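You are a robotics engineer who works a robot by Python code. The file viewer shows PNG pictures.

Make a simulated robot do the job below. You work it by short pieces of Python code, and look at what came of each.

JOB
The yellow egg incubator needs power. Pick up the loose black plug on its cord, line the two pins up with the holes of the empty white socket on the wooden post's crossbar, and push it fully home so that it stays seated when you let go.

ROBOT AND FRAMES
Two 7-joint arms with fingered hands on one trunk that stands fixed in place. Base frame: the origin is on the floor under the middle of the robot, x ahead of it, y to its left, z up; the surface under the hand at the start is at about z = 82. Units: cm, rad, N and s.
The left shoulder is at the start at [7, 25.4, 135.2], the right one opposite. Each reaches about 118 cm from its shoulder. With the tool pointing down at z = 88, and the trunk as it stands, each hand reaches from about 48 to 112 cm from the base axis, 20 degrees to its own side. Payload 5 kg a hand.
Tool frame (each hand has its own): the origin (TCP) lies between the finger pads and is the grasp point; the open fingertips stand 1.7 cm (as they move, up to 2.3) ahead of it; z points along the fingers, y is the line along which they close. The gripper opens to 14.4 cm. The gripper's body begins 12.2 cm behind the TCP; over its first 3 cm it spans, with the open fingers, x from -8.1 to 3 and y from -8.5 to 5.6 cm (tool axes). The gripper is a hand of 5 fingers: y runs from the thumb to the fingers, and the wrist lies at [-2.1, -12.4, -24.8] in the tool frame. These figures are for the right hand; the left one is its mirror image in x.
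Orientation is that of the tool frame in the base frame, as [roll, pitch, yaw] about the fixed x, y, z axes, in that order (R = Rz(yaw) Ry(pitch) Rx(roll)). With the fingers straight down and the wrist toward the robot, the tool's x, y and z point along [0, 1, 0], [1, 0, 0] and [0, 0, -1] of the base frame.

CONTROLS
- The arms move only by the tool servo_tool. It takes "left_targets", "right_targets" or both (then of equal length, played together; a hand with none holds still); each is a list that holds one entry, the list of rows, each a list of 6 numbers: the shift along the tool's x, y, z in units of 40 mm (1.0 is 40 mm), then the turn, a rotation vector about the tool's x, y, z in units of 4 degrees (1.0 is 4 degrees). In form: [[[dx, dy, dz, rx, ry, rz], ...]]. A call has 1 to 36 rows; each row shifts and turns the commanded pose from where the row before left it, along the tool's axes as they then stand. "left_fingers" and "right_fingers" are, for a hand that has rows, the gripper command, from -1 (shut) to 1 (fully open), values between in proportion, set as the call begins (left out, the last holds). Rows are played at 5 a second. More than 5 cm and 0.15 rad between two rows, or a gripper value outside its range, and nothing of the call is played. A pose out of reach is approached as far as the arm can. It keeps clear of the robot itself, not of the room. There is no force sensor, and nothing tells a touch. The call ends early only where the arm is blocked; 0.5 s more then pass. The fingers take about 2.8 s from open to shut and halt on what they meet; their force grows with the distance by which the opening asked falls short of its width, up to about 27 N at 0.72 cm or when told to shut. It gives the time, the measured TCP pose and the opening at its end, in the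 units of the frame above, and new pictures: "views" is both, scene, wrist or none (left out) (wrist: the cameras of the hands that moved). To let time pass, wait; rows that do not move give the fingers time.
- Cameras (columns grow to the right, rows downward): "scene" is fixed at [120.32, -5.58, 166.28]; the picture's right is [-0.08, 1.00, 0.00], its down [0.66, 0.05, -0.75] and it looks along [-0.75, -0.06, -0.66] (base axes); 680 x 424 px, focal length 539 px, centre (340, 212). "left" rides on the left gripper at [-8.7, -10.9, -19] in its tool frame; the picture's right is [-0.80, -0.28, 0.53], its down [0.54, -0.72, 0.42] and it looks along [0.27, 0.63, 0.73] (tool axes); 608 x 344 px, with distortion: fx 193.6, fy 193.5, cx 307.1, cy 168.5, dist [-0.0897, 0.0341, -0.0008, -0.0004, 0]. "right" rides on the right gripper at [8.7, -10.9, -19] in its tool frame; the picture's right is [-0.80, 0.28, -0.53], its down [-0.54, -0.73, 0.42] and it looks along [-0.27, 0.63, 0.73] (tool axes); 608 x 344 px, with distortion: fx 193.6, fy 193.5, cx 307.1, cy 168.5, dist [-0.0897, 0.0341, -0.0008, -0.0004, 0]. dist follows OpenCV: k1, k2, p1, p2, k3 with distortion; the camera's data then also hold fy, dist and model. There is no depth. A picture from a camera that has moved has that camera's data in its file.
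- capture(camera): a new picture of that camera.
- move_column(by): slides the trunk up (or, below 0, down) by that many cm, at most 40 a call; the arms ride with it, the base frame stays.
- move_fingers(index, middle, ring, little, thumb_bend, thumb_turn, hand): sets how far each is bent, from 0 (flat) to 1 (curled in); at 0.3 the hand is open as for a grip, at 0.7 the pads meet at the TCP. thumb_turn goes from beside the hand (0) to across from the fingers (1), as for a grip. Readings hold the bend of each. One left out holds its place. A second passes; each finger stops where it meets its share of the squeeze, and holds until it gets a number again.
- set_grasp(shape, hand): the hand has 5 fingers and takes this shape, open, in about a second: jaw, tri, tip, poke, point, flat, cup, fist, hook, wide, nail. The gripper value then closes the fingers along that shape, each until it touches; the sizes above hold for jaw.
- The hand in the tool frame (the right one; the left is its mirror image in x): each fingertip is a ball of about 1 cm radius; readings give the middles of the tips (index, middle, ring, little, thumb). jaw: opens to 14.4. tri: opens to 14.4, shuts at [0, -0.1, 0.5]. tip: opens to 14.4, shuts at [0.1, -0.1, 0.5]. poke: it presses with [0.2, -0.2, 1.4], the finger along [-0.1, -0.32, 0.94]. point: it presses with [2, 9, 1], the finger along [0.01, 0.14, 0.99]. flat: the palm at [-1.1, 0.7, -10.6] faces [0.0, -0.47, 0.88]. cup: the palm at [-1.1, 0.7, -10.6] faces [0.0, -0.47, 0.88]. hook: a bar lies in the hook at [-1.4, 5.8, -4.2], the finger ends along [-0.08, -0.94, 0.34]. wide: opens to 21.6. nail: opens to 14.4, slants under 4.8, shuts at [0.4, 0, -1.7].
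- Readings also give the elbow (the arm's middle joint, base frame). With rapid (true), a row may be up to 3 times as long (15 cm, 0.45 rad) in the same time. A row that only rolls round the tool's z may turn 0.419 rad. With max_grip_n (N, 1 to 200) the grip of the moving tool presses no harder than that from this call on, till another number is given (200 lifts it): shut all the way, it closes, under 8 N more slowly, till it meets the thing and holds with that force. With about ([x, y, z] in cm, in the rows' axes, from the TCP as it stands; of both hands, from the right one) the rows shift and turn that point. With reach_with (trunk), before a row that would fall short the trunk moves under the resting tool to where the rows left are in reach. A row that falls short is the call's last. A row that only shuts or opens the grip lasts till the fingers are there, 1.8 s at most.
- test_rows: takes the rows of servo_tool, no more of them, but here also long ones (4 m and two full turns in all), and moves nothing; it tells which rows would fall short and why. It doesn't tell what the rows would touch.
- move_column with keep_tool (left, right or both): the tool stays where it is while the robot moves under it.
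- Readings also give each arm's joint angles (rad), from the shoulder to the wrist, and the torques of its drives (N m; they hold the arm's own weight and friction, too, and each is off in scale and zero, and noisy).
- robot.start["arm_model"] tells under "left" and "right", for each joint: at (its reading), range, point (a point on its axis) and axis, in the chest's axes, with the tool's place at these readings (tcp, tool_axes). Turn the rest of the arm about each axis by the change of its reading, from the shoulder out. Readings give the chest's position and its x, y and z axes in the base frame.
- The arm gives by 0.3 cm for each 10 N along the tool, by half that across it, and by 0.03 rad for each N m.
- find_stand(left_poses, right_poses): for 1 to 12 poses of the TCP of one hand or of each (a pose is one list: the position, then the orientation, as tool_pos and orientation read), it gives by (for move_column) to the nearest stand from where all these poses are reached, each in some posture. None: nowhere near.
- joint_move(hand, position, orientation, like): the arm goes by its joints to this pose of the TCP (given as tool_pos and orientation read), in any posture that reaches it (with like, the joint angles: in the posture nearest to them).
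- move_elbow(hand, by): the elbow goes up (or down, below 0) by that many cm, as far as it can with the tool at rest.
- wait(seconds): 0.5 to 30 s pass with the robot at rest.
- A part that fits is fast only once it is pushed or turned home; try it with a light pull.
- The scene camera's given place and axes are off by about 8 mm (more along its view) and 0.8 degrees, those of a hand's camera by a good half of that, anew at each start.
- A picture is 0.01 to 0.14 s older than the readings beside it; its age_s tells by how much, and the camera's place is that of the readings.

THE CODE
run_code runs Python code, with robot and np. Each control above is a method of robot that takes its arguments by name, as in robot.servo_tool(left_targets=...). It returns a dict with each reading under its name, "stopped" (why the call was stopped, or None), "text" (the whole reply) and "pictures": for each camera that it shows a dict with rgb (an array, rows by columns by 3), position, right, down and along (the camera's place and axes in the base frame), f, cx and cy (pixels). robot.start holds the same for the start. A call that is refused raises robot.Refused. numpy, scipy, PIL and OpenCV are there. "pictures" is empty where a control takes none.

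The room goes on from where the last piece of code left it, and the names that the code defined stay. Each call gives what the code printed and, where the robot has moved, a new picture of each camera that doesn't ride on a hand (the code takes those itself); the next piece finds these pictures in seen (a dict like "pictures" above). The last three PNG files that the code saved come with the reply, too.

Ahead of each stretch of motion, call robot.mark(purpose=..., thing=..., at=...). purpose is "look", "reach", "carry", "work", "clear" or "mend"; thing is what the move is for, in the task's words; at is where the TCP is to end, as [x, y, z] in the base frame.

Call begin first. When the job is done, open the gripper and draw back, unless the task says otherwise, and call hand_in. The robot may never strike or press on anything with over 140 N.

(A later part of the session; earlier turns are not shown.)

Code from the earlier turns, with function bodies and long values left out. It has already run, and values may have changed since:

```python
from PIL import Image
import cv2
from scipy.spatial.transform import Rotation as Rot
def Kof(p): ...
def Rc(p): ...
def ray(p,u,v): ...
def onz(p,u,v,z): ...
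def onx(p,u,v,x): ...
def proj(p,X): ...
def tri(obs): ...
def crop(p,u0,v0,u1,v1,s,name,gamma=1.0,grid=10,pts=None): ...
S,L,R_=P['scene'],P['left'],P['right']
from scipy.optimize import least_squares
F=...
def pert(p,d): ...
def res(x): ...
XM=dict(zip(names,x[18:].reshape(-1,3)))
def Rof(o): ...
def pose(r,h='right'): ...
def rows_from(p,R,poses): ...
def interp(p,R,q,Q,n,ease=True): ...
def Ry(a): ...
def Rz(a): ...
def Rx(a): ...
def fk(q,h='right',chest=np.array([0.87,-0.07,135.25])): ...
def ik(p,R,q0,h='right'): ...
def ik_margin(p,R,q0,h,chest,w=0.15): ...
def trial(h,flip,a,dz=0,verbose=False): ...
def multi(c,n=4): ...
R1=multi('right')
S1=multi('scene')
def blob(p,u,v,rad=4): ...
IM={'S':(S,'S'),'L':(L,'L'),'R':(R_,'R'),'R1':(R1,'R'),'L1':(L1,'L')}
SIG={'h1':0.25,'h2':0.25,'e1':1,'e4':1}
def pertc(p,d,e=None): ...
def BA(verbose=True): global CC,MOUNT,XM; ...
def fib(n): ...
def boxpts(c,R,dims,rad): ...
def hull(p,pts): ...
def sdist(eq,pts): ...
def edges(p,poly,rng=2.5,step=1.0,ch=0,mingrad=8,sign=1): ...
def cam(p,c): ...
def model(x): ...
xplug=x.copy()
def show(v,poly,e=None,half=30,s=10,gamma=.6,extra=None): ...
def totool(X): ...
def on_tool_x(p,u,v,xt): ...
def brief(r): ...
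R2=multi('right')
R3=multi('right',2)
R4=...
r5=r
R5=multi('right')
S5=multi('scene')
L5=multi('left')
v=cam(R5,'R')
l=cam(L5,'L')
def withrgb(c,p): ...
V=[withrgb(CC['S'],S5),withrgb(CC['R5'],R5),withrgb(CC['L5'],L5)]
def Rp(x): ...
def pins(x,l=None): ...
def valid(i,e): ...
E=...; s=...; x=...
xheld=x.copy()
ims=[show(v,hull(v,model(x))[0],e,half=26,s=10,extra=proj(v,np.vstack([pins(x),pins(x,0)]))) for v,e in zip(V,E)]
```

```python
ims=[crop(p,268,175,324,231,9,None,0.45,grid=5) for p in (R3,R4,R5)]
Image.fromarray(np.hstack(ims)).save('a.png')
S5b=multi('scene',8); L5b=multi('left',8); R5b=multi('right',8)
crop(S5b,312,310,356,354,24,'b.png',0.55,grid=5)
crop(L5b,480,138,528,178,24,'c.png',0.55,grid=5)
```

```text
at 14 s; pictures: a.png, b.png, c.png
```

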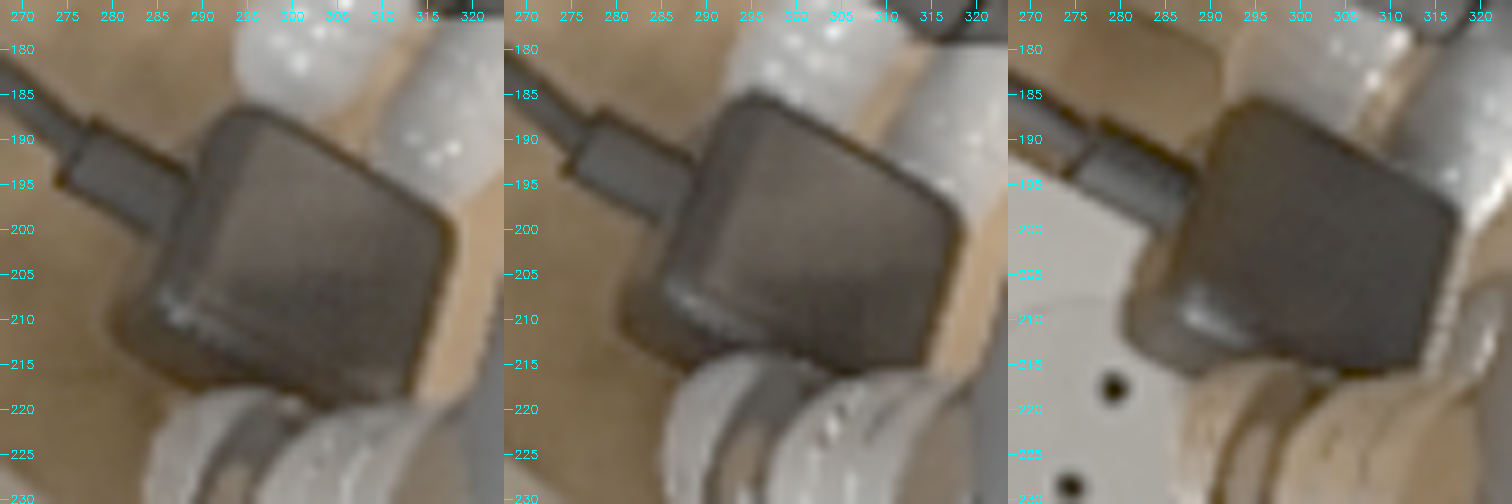

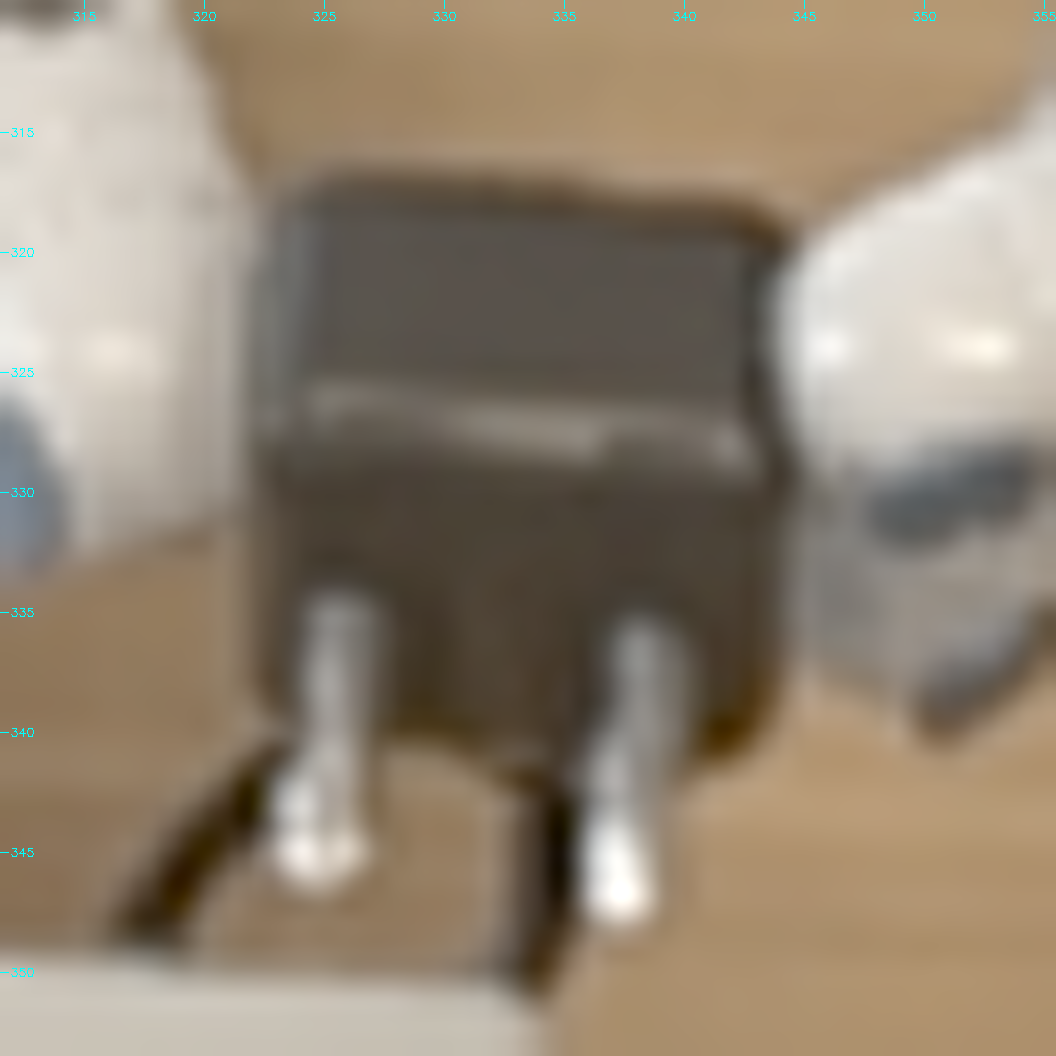

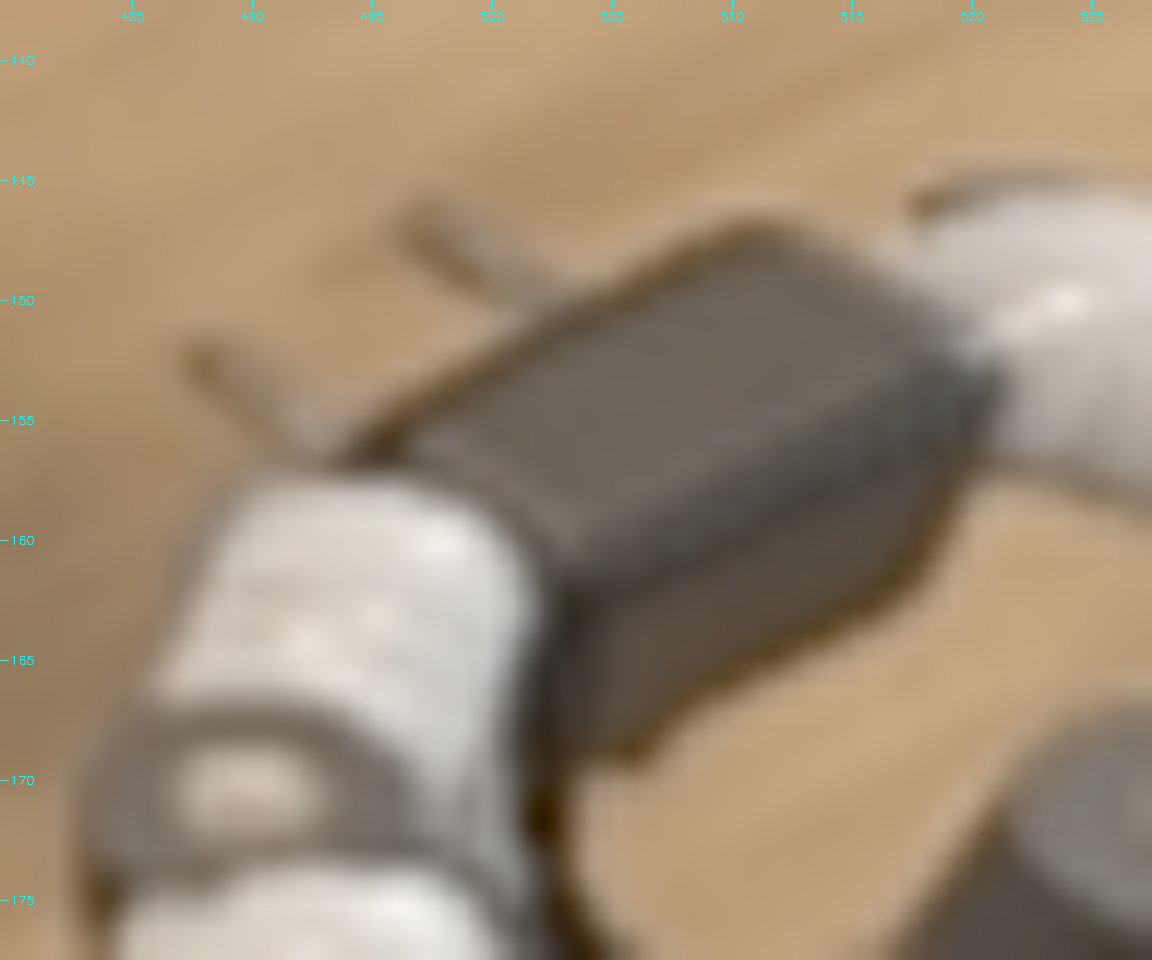

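```python
VA=[withrgb(CC['S'],S1),withrgb(CC['R'],R_),withrgb(CC['R1'],R1),cam(R2,'R'),cam(R3,'R')]
VB=[withrgb(CC['S'],S5b),withrgb(CC['R5'],R5b),withrgb(CC['L5'],L5b)]
def validA(i,e):
    u,v=e[:,0],e[:,1]
    if i==0: return ~((u>310)&(u<318)&(v<292))&(u>306)
    if i==1: return ~((u>47)&(u<59)&(v>286))
    if i==2: return ~((u<256)&(v>216)&(v<226))
    if i==3: return ~((u<282)&(v>200)&(v<211))&~((u>282)&(v>217.5))
    if i==4: return ~((u<290)&(v>191)&(v<203))&(v<216)&~((u>289)&(v>213)&(u<312))
RA0=Rz(7.3)@Ry(-7)@Ry(90)
# z: poseA(6) poseB(6) dims(3) rad pinlen pinoff sleeve(len,xoff) bias(3) img shifts(4)
z=np.r_[xplug[:3],0,0,0,xheld[:6],2.4,3.4,3.8,0.5,1.9,0,3.3,0,0,0,0,0,0,0,0]
def poses(z):
    return (z[:3],RA0@Rot.from_rotvec(np.radians(z[3:6])).as_matrix()),(z[6:9],Rot.from_euler('xyz',z[9:12],degrees=True).as_matrix())
def shifted(z):
    out=list(VA)
    for k,i in enumerate([3,4]):
        q=dict(VA[i]); q['cx']=q['cx']+z[23+2*k]; q['cy']=q['cy']+z[24+2*k]; out[i]=q
    return out
for it in range(3):
    A_,B_=poses(z); mA=boxpts(*A_,z[12:15],z[15]); mB=boxpts(*B_,z[12:15],z[15])
    EA=[edges(v,hull(v2,mA)[0],rng=1.6,mingrad=8) for v,v2 in zip(VA,shifted(z))]; EA=[e[validA(i,e)] for i,e in enumerate(EA)]
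    EB=[edges(v,hull(v,mB)[0],rng=1.6,mingrad=6) for v in VB]; EB=[e[valid(i,e)] for i,e in enumerate(EB)]
    def f(z):
        A_,B_=poses(z); mA=boxpts(*A_,z[12:15],z[15]); mB=boxpts(*B_,z[12:15],z[15]); va=shifted(z)
        r=[(sdist(hull(v,mA)[1],e)-b)/s for v,e,b,s in zip(va,EA,z[[20,21,21,21,21]],[.6,1.2,.6,.6,.6])]
        r+=[(sdist(hull(v,mB)[1],e)-b)/0.6 for v,e,b in zip(VB,EB,z[20:23])]
        pn=lambda l:B_[0]+np.array([[z[12]/2+l,0.95,z[17]],[z[12]/2+l,-0.95,z[17]]])@B_[1].T
        r.append(((proj(VB[0],pn(z[16]-.2))-[(337.2,346.2),(324.7,344.9)])/0.25).ravel())
        r.append(((proj(VB[0],pn(0))-[(338.4,336),(325.7,334.9)])/0.3).ravel())
        r.append(((proj(VB[2],pn(z[16]-.2))-[(488.4,152.9),(497.6,147.3)])/0.25).ravel())
        sl=lambda Q:Q[0]+Q[1]@[z[19],0,-z[18]]
        r.append((proj(va[2],sl(A_))[0]-(244.3,217.2))/.3); r.append((proj(va[4],sl(A_))[0]-(276,191.3))/.3); r.append((proj(va[0],sl(A_))[0]-(313.3,285.5))/.7)
        r.append((proj(VB[1],sl(B_))[0]-(275.8,191))/.3)
        r.append((z[12:]-[2.4,3.4,3.8,0.5,1.9,0,3.3,0,0,0,0,0,0,0,0])/[.3,.3,.3,.2,.1,.1,.5,.3,.3,.3,.3,.6,.6,.6,.6])
        return np.concatenate(r)
    s=least_squares(f,z,loss='soft_l1',x_scale='jac',max_nfev=25); z=s.x; print(z,np.median(abs(s.fun)))
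print('sd',np.sqrt(np.diag(np.linalg.inv(s.jac.T@s.jac))))
A_,B_=poses(z)
PIN=B_[0]+np.array([[z[12]/2+z[16]-.2,0.95,z[17]],[z[12]/2+z[16]-.2,-0.95,z[17]]])@B_[1].T
print('pins',PIN,'axisA',A_[1][:,0],'axisB',B_[1][:,0])
print('bar direction',np.degrees(np.arctan2(*(XM['bar_lf']-XM['bar_rf'])[:2])))
```

```text
[ 55.17 -15.03  84.85  -0.36   4.92   0.19  71.08  -9.92  98.14  -1.38
   4.13  -2.07   2.32   3.49   3.83   0.47   1.89  -0.     3.43  -0.17
  -0.25   0.16   0.21   0.27  -0.25   0.74  -0.22] 0.2599889416598304
[ 55.15 -15.01  84.82  -0.7    5.98   0.58  71.08  -9.92  98.15  -1.49
   4.19  -2.11   2.34   3.47   3.85   0.49   1.88   0.     3.43  -0.17
  -0.3    0.26   0.2    0.2   -0.3    0.84  -0.17] 0.25466119616675476
[ 55.15 -15.01  84.81  -0.54   5.78  -0.26  71.08  -9.93  98.14  -1.4
   4.18  -2.15   2.35   3.43   3.83   0.48   1.88   0.01   3.42  -0.16
  -0.31   0.32   0.17   0.19  -0.3    0.85  -0.19] 0.2686354652243265
sd [0.01 0.01 0.03 0.52 1.13 1.36 0.02 0.02 0.02 0.74 1.01 0.56 0.06 0.07
 0.07 0.05 0.04 0.06 0.03 0.07 0.18 0.21 0.2  0.18 0.14 0.18 0.15]
pins [[ 73.96  -9.08  97.92]
 [ 73.89 -10.98  97.97]] axisA [ 0.02 -0.   -1.  ] axisB [ 1.   -0.04 -0.07]
bar direction -0.024590453547734654
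at 14 s; pictures: none, as the robot has not moved
```

```python
H=(XM['h1']+XM['h2'])/2
def to_cam(c,X): return (np.atleast_2d(X)-c['position'])@Rc(c)
def from_cam(c,Xc): return c['position']+np.atleast_2d(Xc)@Rc(c).T
Rplug=Rot.from_euler('xyz',[-1.3,4.6,-2.0],degrees=True).as_matrix()
PINc=to_cam(CC['R5'],PIN); CENc=to_cam(CC['R5'],B_[0]); Rplug_c=Rc(CC['R5']).T@Rplug
DIM=z[12:15].copy(); RAD=z[15]
p,R=pose(r5); c=cam(R5,'R')
pin_w=from_cam(c,PINc).mean(0); Rw=Rc(c)@Rplug_c
pin_t=R.T@(pin_w-p); Rplug_t=R.T@Rw
print('pin in tool',pin_t)
Rt=Rplug_t.T
T2=H+[-1.2,0,0]-Rt@pin_t
print(T2,np.degrees(Rot.from_matrix(Rt).as_euler('xyz')),'camera',T2+Rt@[8.7,-10.9,-19])
path=interp(p,R,T2,Rt,6)
crop(S5b,255,200,335,290,10,'c.png',0.7,pts=proj(CC['S'],CC['R5']['position']))
print(robot.test_rows(right_targets=[rows_from(p,R,path+[(T2+[3.5,0,0],Rt)])])['text'])
```

```text
pin in tool [-0.09  0.1   3.61]
[ 75.13 -10.06  98.23] [156.89  87.24 158.85] camera [ 56.14 -21.45  90.17]
every row is in reach
right fingertips at the last pose, as now bent (base frame): [[79.0, -7.4, 96.9], [79.0, -7.4, 99.4], [69.4, -10.8, 102.0], [68.8, -11.1, 103.8], [79.0, -12.6, 98.1]]
at 14 s; pictures: scene, c.png
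```

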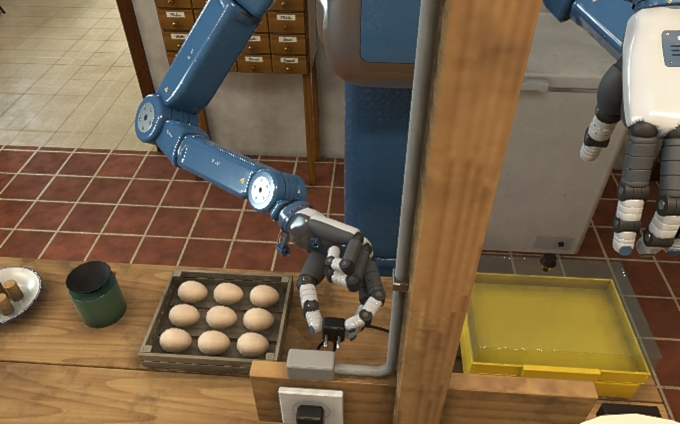

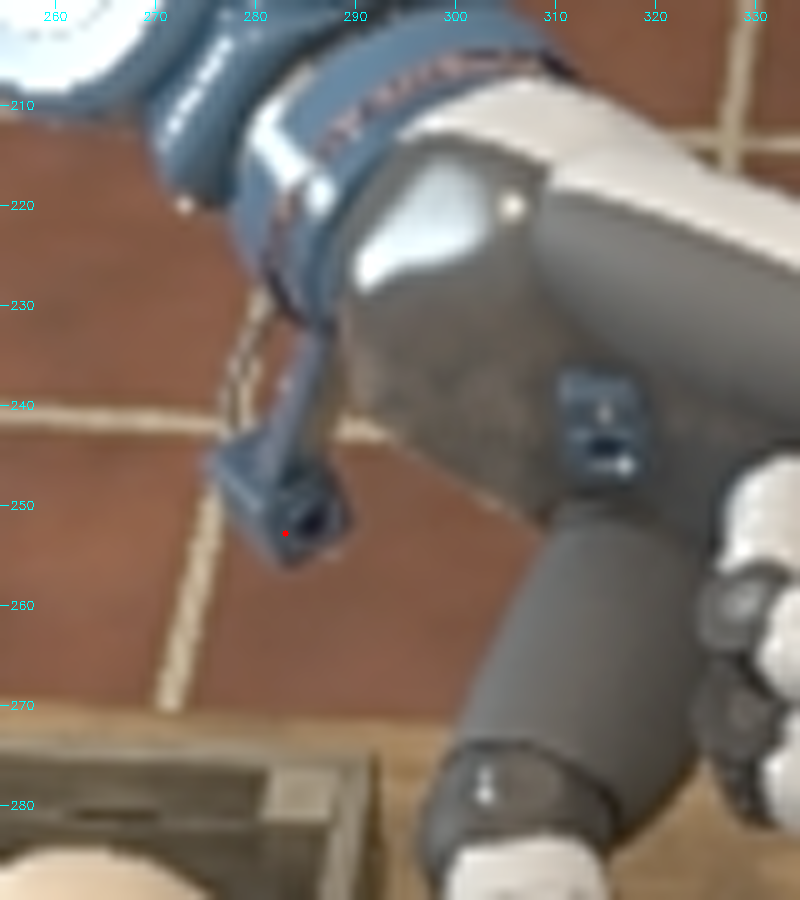

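```python
r=robot.servo_tool(right_targets=[rows_from(p,R,path)],views='none'); brief(r); r6=r
R6=multi('right');S6=multi('scene');L6=multi('left')
def rect(c,half=5.5,s=20):
    ys=H[1]+np.arange(half,-half,-1/s); zs=H[2]+np.arange(half,-half,-1/s)
    Y,Z=np.meshgrid(ys,zs); uv=proj(c,np.c_[np.full(Y.size,H[0]),Y.ravel(),Z.ravel()]).reshape(*Y.shape,2).astype(np.float32)
    return cv2.remap(c['rgb'],uv[...,0],uv[...,1],cv2.INTER_CUBIC)
def report(r,Rn,Ln,name='a.png'):
    c=cam(Rn,'R'); pw=from_cam(c,PINc); Rw=Rc(c)@Rplug_c
    print('pins - holes (FK)',pw.mean(0)-H,'plug rpy',np.degrees(Rot.from_matrix(Rw).as_euler('xyz')))
    m=boxpts(from_cam(c,CENc)[0],Rw,DIM,RAD)
    l=withrgb(CC['L5'],Ln)
    hs=np.array([XM['h1'],XM['h2']])
    a=show(c,hull(c,m)[0],half=32,s=10,extra=proj(c,np.vstack([pw,hs]))); b=show(l,hull(l,m)[0],half=32,s=10,extra=proj(l,np.vstack([pw,hs])))
    Image.fromarray(np.hstack([a,b])).save(name)
    return c,l,pw
c6,l6,pw6=report(r6,R6,L6)
Image.fromarray(cv2.resize(np.hstack([rect(withrgb(CC['R5'],R5b)),rect(c6)]),None,fx=3,fy=3,interpolation=cv2.INTER_CUBIC)).save('b.png')
crop(L6,455,115,505,155,24,'c.png',0.7,grid=5)
print(proj(l6,pw6))
```

```text
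None 15.5 [75.01, -9.84, 98.18] [160.6   87.38 162.43] 3.11 [[1.17, 2.43, 0.62], [-1.22, 2.38, 0.49], [-3.52, -0.55, -9.28], [-5.28, -0.71, -10.0], [0.0, -2.72, 0.44]] [26.75, 9.58, 12.79, 23.71, 0.05, 3.02, -0.05]
pins - holes (FK) [-1.09  0.12 -0.1 ] plug rpy [-0.25 -0.03 -0.09]
[[468.39 138.33]
 [476.58 133.45]]
at 16 s; pictures: scene, a.png, b.png, c.png
```

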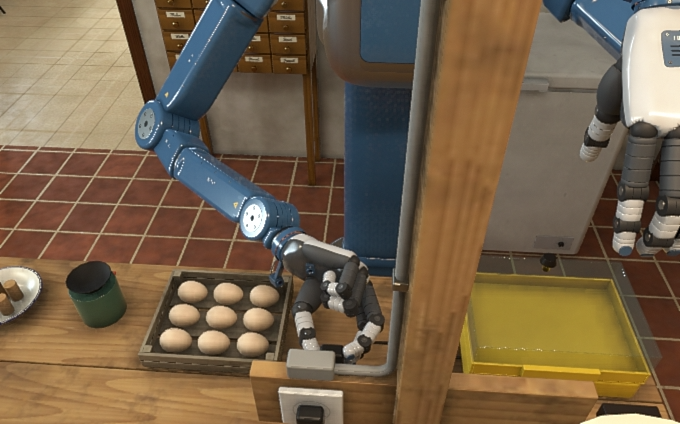

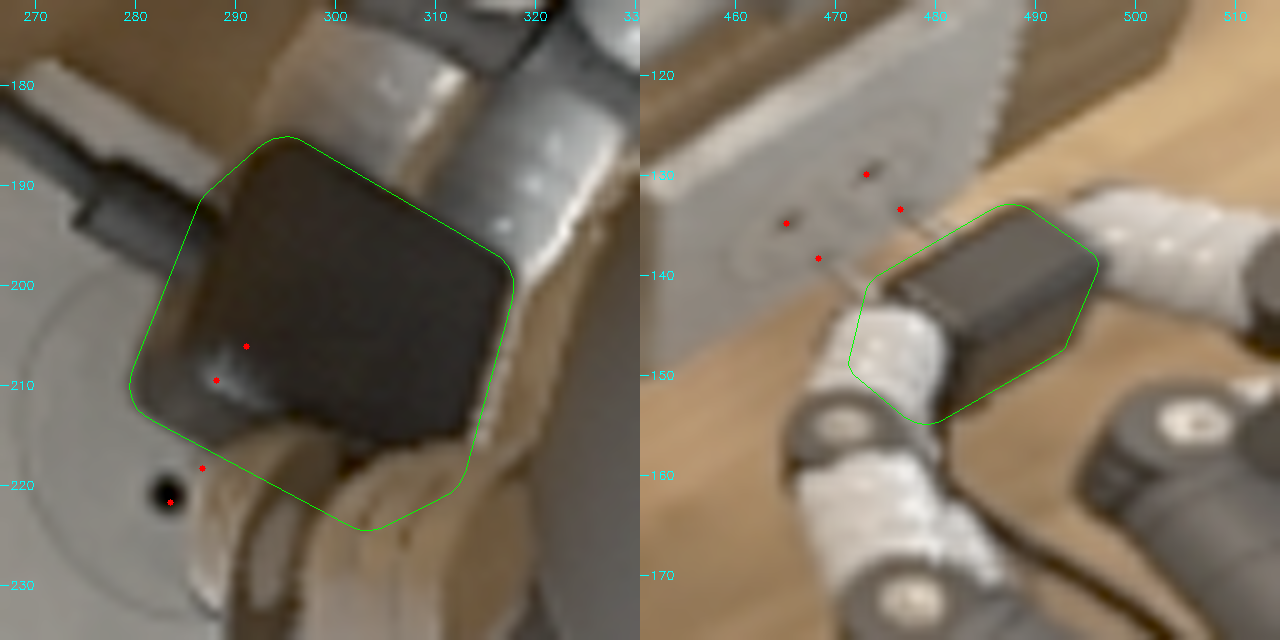

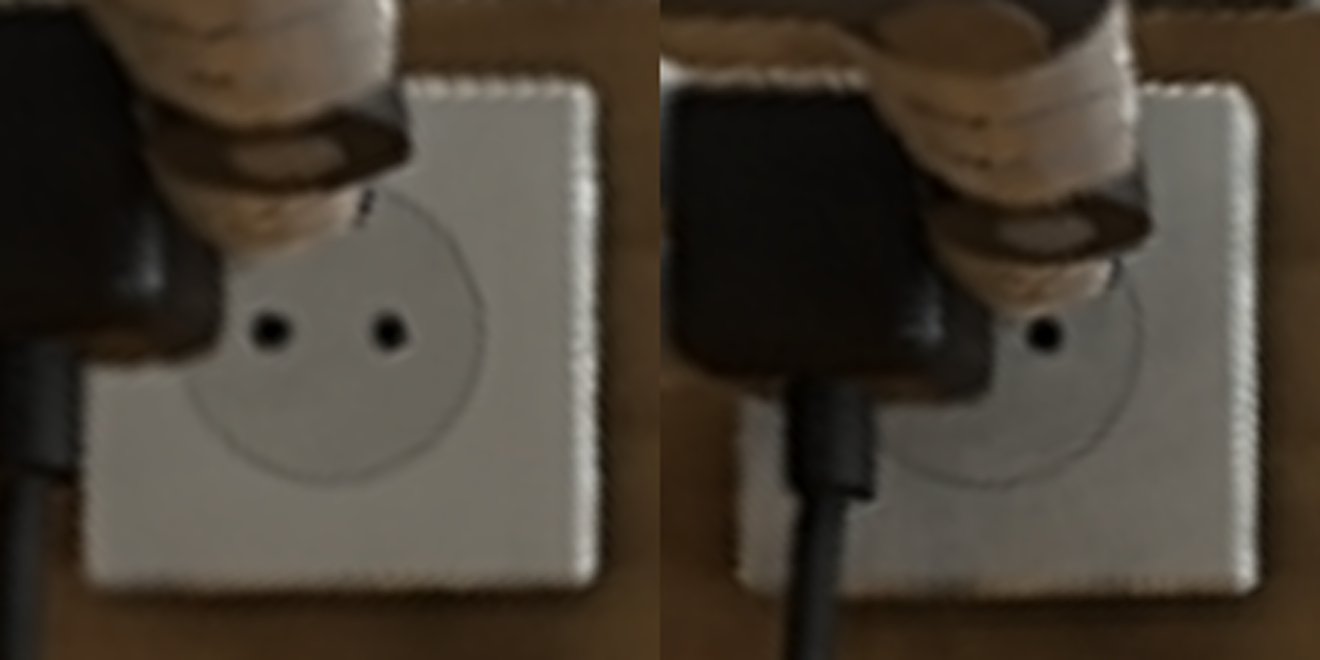

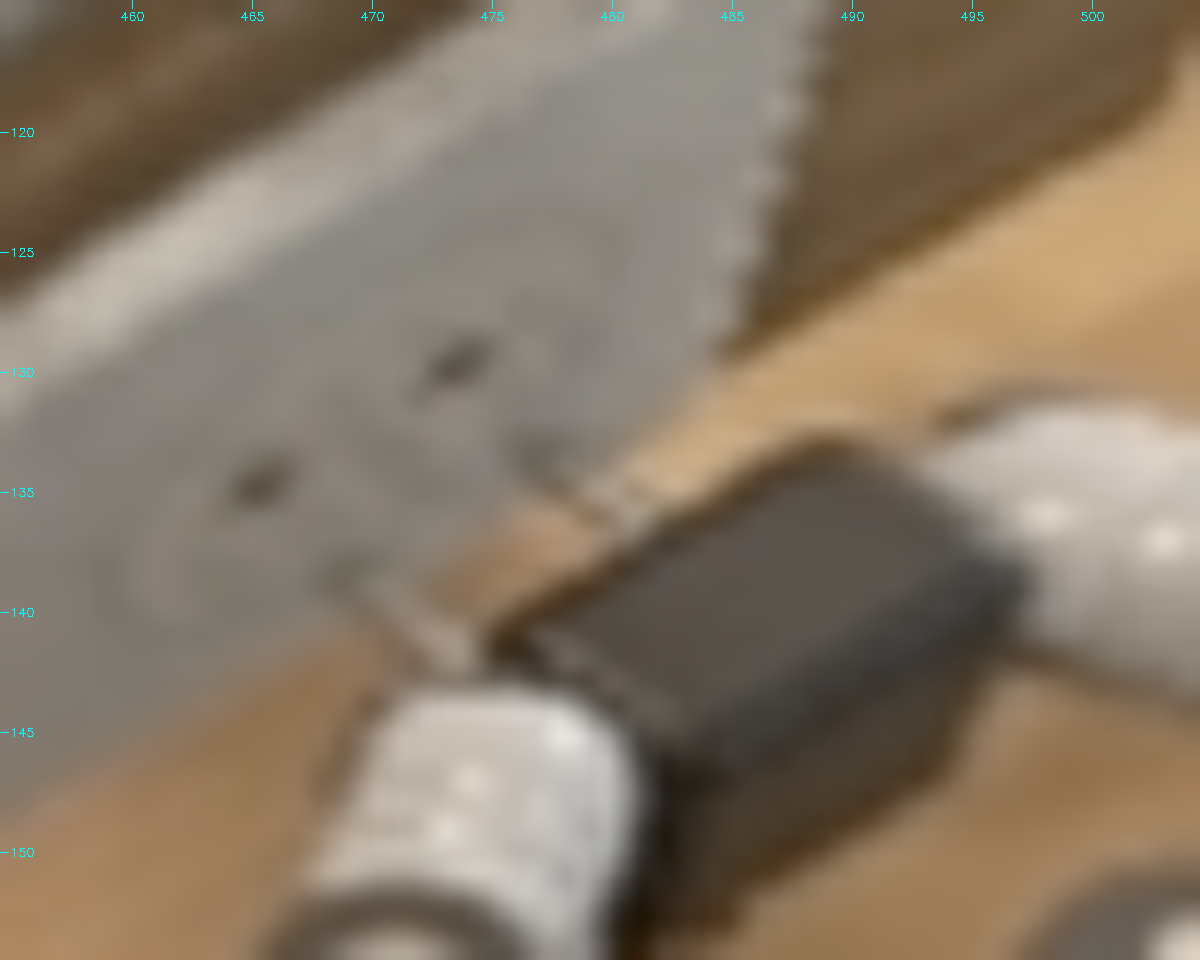

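```python
def shift(r,d,n,Q=None,**kw):
    p,R=pose(r); path=interp(p,R,p+np.array(d,float),R if Q is None else Q@R,n,False)
    return robot.servo_tool(right_targets=[rows_from(p,R,path)],views='none',**kw)
REF=rect(withrgb(CC['R5'],R5b),s=40)
def plate_shift(c):
    A=cv2.cvtColor(REF,cv2.COLOR_RGB2GRAY).astype(np.float32); B=cv2.cvtColor(rect(c,s=40),cv2.COLOR_RGB2GRAY).astype(np.float32)
    def off(a,b):
        a=np.gradient(a);b=np.gradient(b); sh=np.arange(-20,21); cc=[np.dot(a[20:-20],np.roll(b,-k)[20:-20]) for k in sh]; k=int(np.argmax(cc)); k=min(max(k,1),39)
        return (sh[k]+.5*(cc[k-1]-cc[k+1])/(cc[k-1]-2*cc[k]+cc[k+1]))/40
    dy=-off(A[300:370,340:440].mean(0),B[300:370,340:440].mean(0))
    dz=-off(A[340:440,200:360].mean(1),B[340:440,200:360].mean(1))
    return np.array([0,dy,dz])
print('plate seen off by',plate_shift(c6))
robot.mark(purpose='work',thing='push the black plug into the white socket',at=[78.1,-9.9,98.25])
r=shift(r6,[0.85,-0.03,0.07],3); brief(r); r7=r
R7=multi('right');L7=multi('left')
c7,l7,pw7=report(r7,R7,L7); ps=plate_shift(c7); print('plate seen off by',ps,'net',pw7.mean(0)-H-ps)
Image.fromarray(cv2.resize(np.hstack([rect(c6),rect(c7)]),None,fx=3,fy=3,interpolation=cv2.INTER_CUBIC)).save('b.png')
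crop(L7,455,115,505,155,24,'c.png',0.7,grid=5)
print(proj(l7,pw7))
```

```text
plate seen off by [ 0.    0.02 -0.1 ]
None 16.5 [75.85, -9.96, 98.08] [160.6   87.38 162.43] 3.11 [[1.17, 2.43, 0.62], [-1.22, 2.38, 0.49], [-3.52, -0.55, -9.28], [-5.28, -0.71, -10.0], [0.0, -2.72, 0.44]] [28.15, 8.13, 13.54, 23.47, -0.32, 3.09, -0.22]
pins - holes (FK) [-0.38  0.15  0.03] plug rpy [-0.31 -0.1  -0.08]
plate seen off by [ 0.    0.05 -0.01] net [-0.38  0.11  0.05]
[[465.83 136.15]
 [473.92 131.28]]
at 16 s; pictures: scene, a.png, b.png, c.png
```

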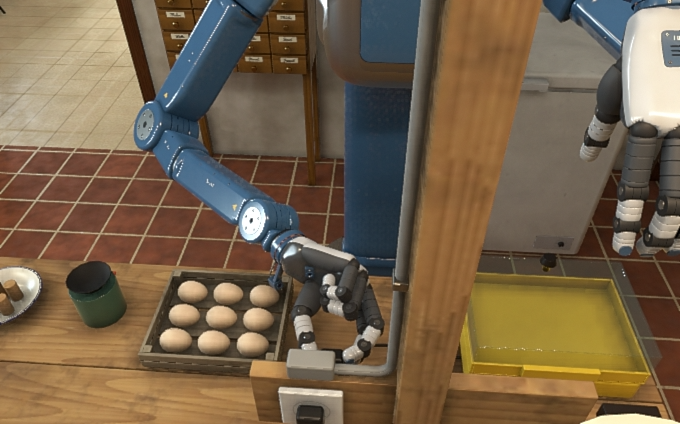

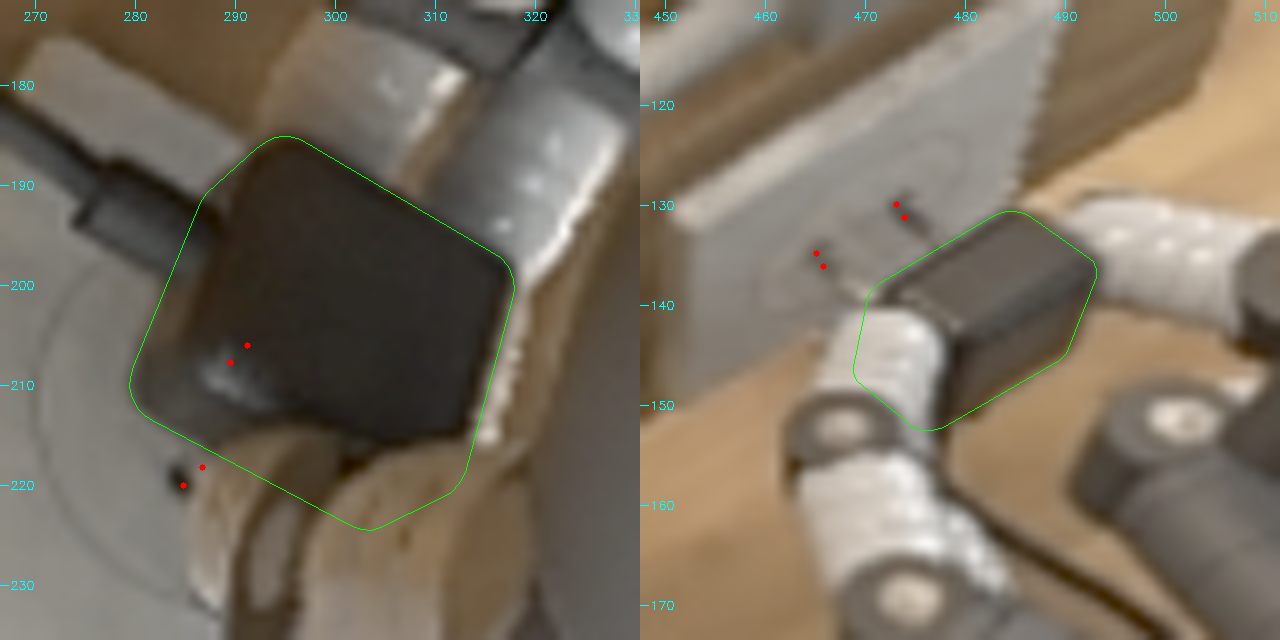

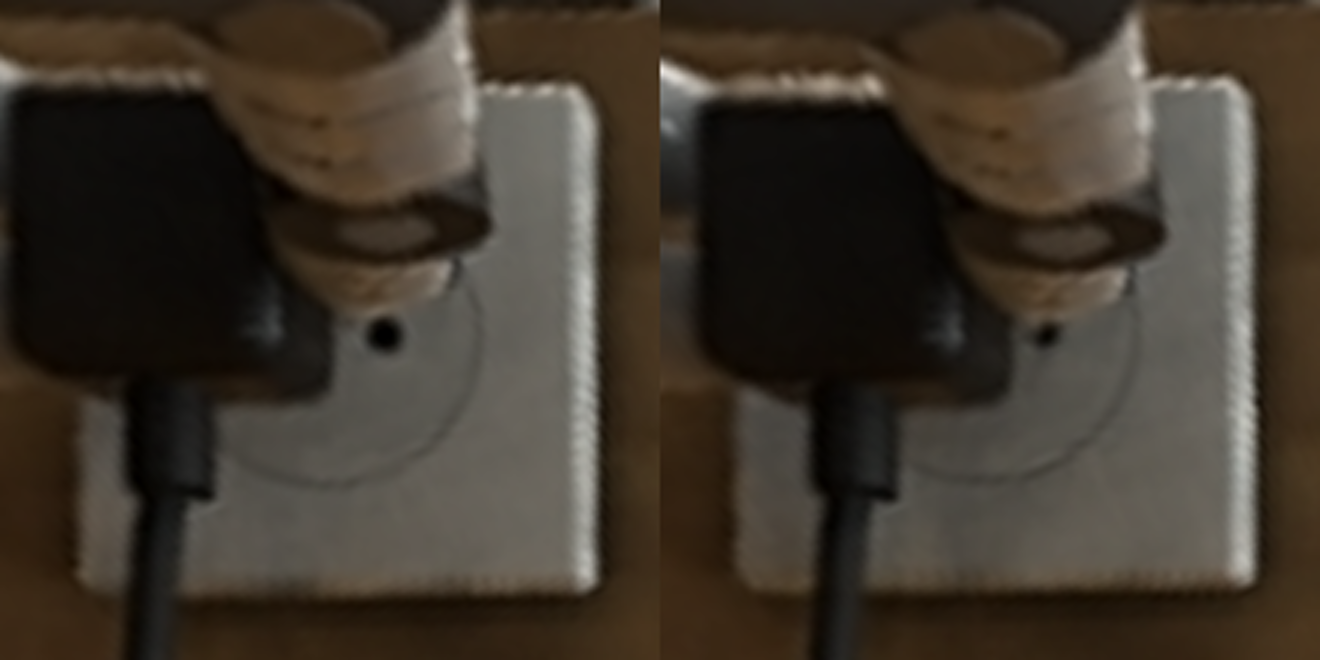

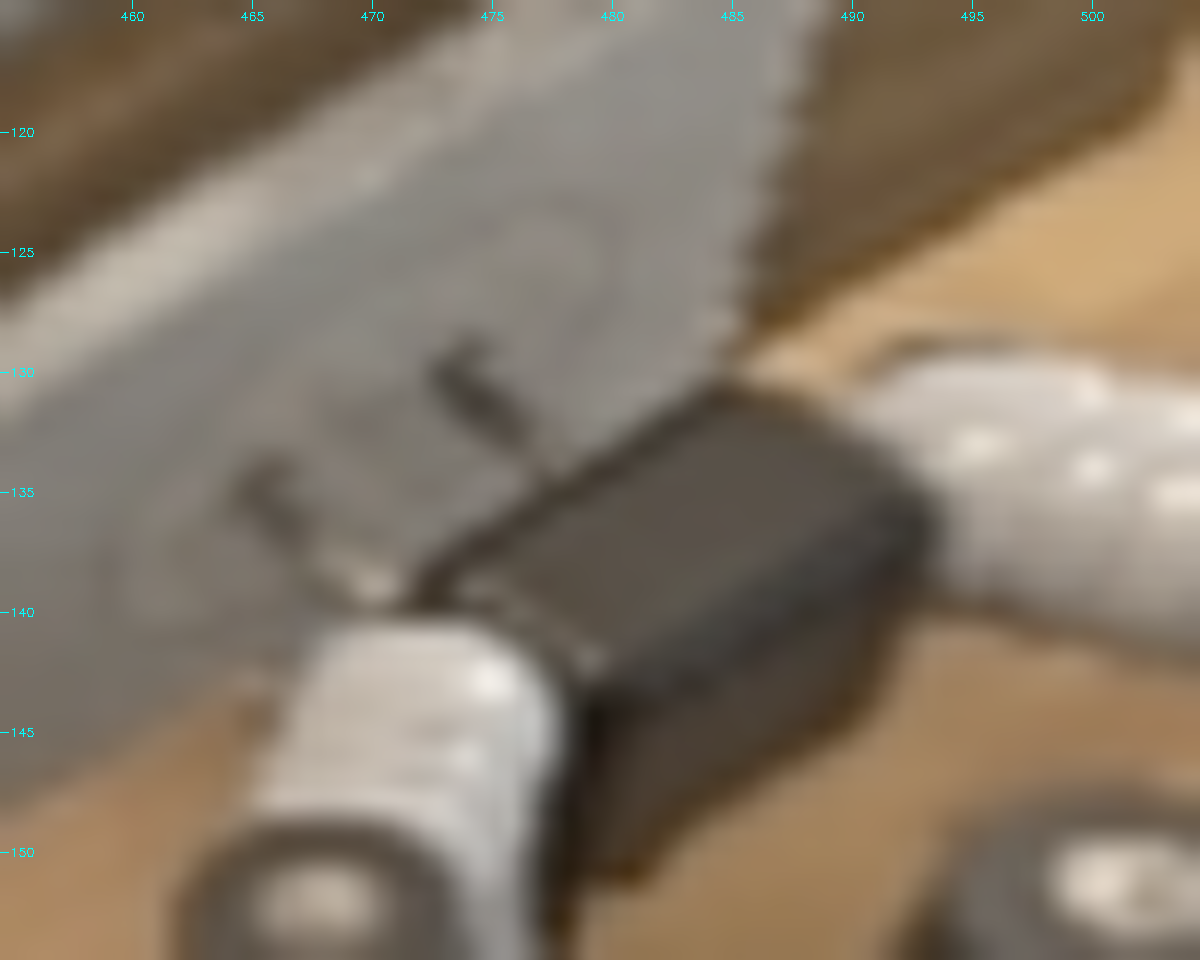

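```python
p,R=pose(r7)
path=[(p+np.array(d),R) for d in [(0.15,-0.07,-0.02),(0.4,-0.07,-0.02),(0.7,-0.07,-0.02),(1.0,-0.07,-0.02)]]
r=robot.servo_tool(right_targets=[rows_from(p,R,path)],views='none'); brief(r); r8=r
R8=multi('right');L8=multi('left')
c8,l8,pw8=report(r8,R8,L8); ps=plate_shift(c8); print('plate seen off by',ps,'net',pw8.mean(0)-H-ps)
Image.fromarray(cv2.resize(np.hstack([rect(c7),rect(c8)]),None,fx=3,fy=3,interpolation=cv2.INTER_CUBIC)).save('b.png')
crop(L8,455,115,505,155,24,'c.png',0.7,grid=5)
```

```text
None 17.5 [76.56, -9.99, 98.18] [160.6   87.38 162.43] 3.11 [[1.17, 2.43, 0.62], [-1.22, 2.38, 0.49], [-3.52, -0.55, -9.28], [-5.28, -0.71, -10.0], [0.0, -2.72, 0.44]] [28.91, 8.27, 14.44, 21.99, -0.06, 2.49, -0.12]
pins - holes (FK) [ 0.3  -0.18 -0.11] plug rpy [-0.15 -0.14 -0.13]
plate seen off by [ 0.   -0.13 -0.13] net [ 0.3  -0.06  0.02]
at 17 s; pictures: scene, a.png, b.png, c.png
```

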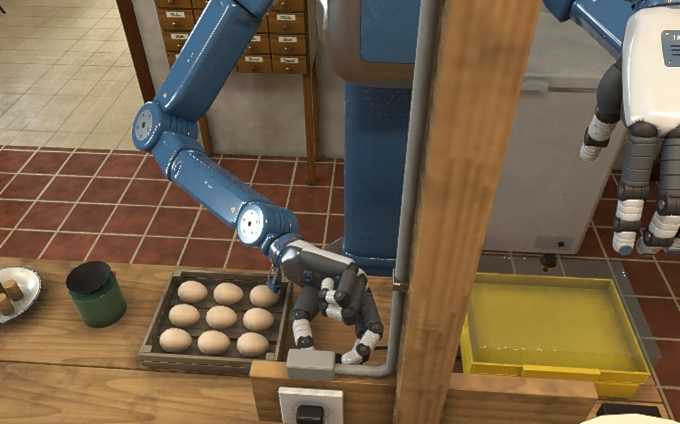

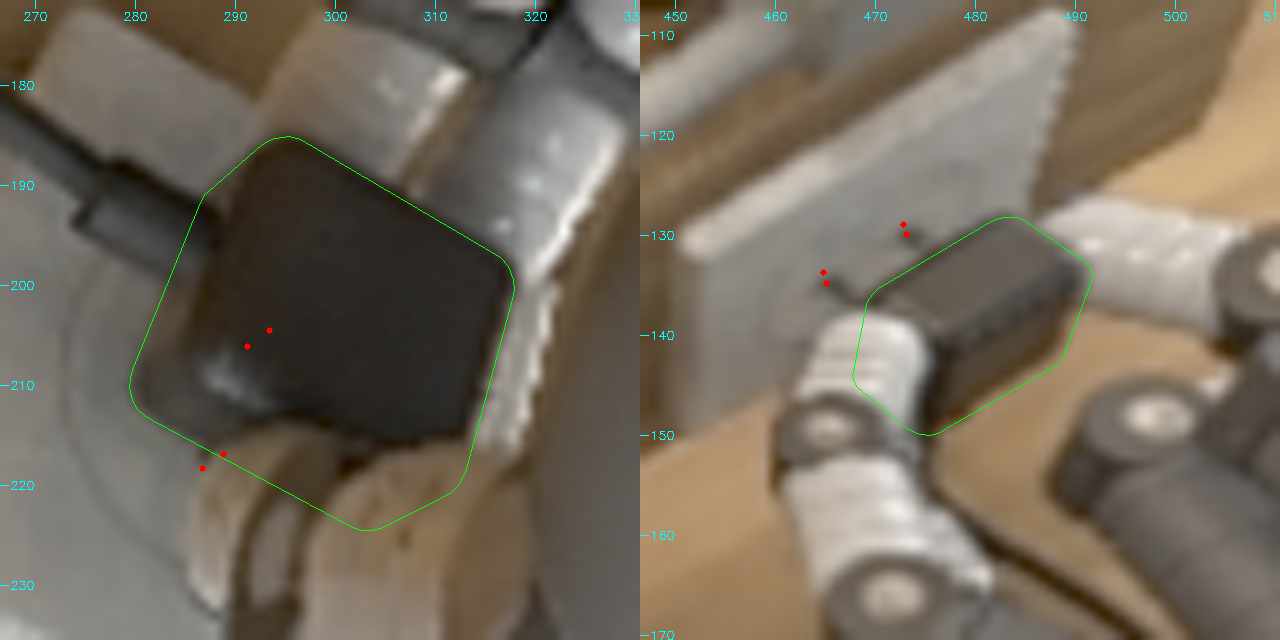

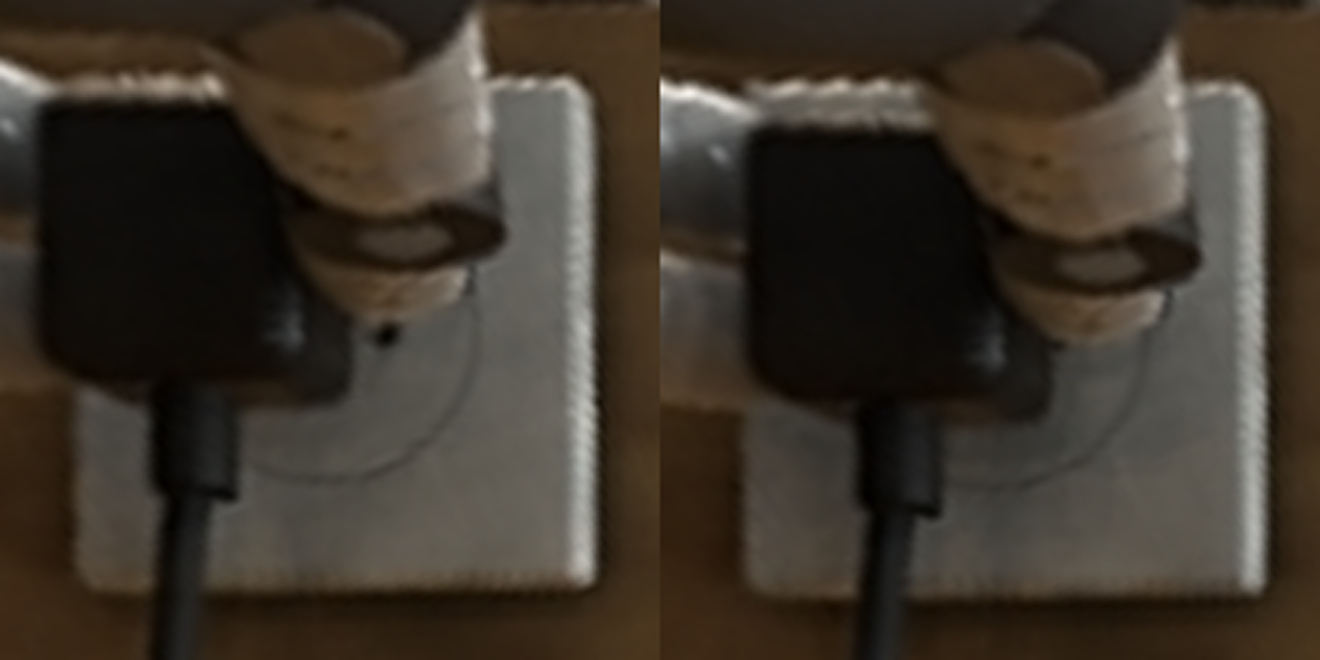

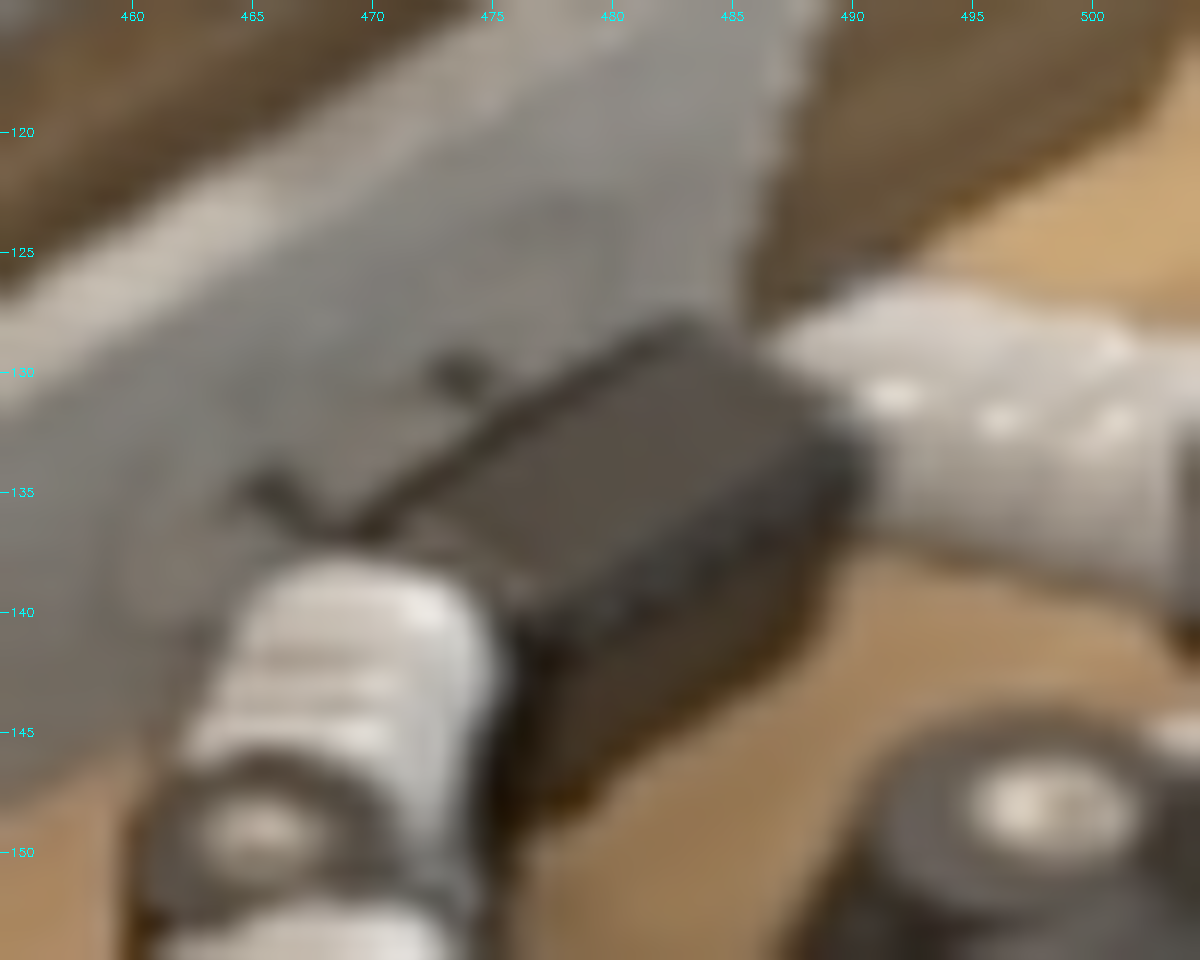

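```python
r=shift(r8,[1.9,0.0,0.0],6); brief(r); r9=r
R9=multi('right');L9=multi('left')
c9,l9,pw9=report(r9,R9,L9); ps=plate_shift(c9); print('plate seen off by',ps,'net',pw9.mean(0)-H-ps)
Image.fromarray(cv2.resize(np.hstack([rect(c8),rect(c9)]),None,fx=3,fy=3,interpolation=cv2.INTER_CUBIC)).save('b.png')
seat=boxpts(H-[DIM[0]/2,0,0],np.eye(3),DIM,RAD)
Image.fromarray(np.hstack([show(l9,hull(l9,seat)[0],half=22,s=16,gamma=.7),show(c9,hull(c9,seat)[0],half=32,s=11)])).save('c.png')
```

```text
None 19.0 [77.94, -9.93, 98.19] [158.54  87.32 160.37] 3.21 [[1.21, 2.4, 0.47], [-1.26, 2.42, 0.58], [-3.52, -0.55, -9.28], [-5.28, -0.71, -10.0], [-0.01, -2.73, 0.32]] [35.22, 9.0, 20.51, 16.24, -0.62, 1.56, -0.07]
pins - holes (FK) [ 1.82  0.09 -0.21] plug rpy [-0.1  -0.04 -0.12]
plate seen off by [ 0.    0.01 -0.25] net [1.82 0.07 0.04]
at 19 s; pictures: scene, a.png, b.png, c.png
```

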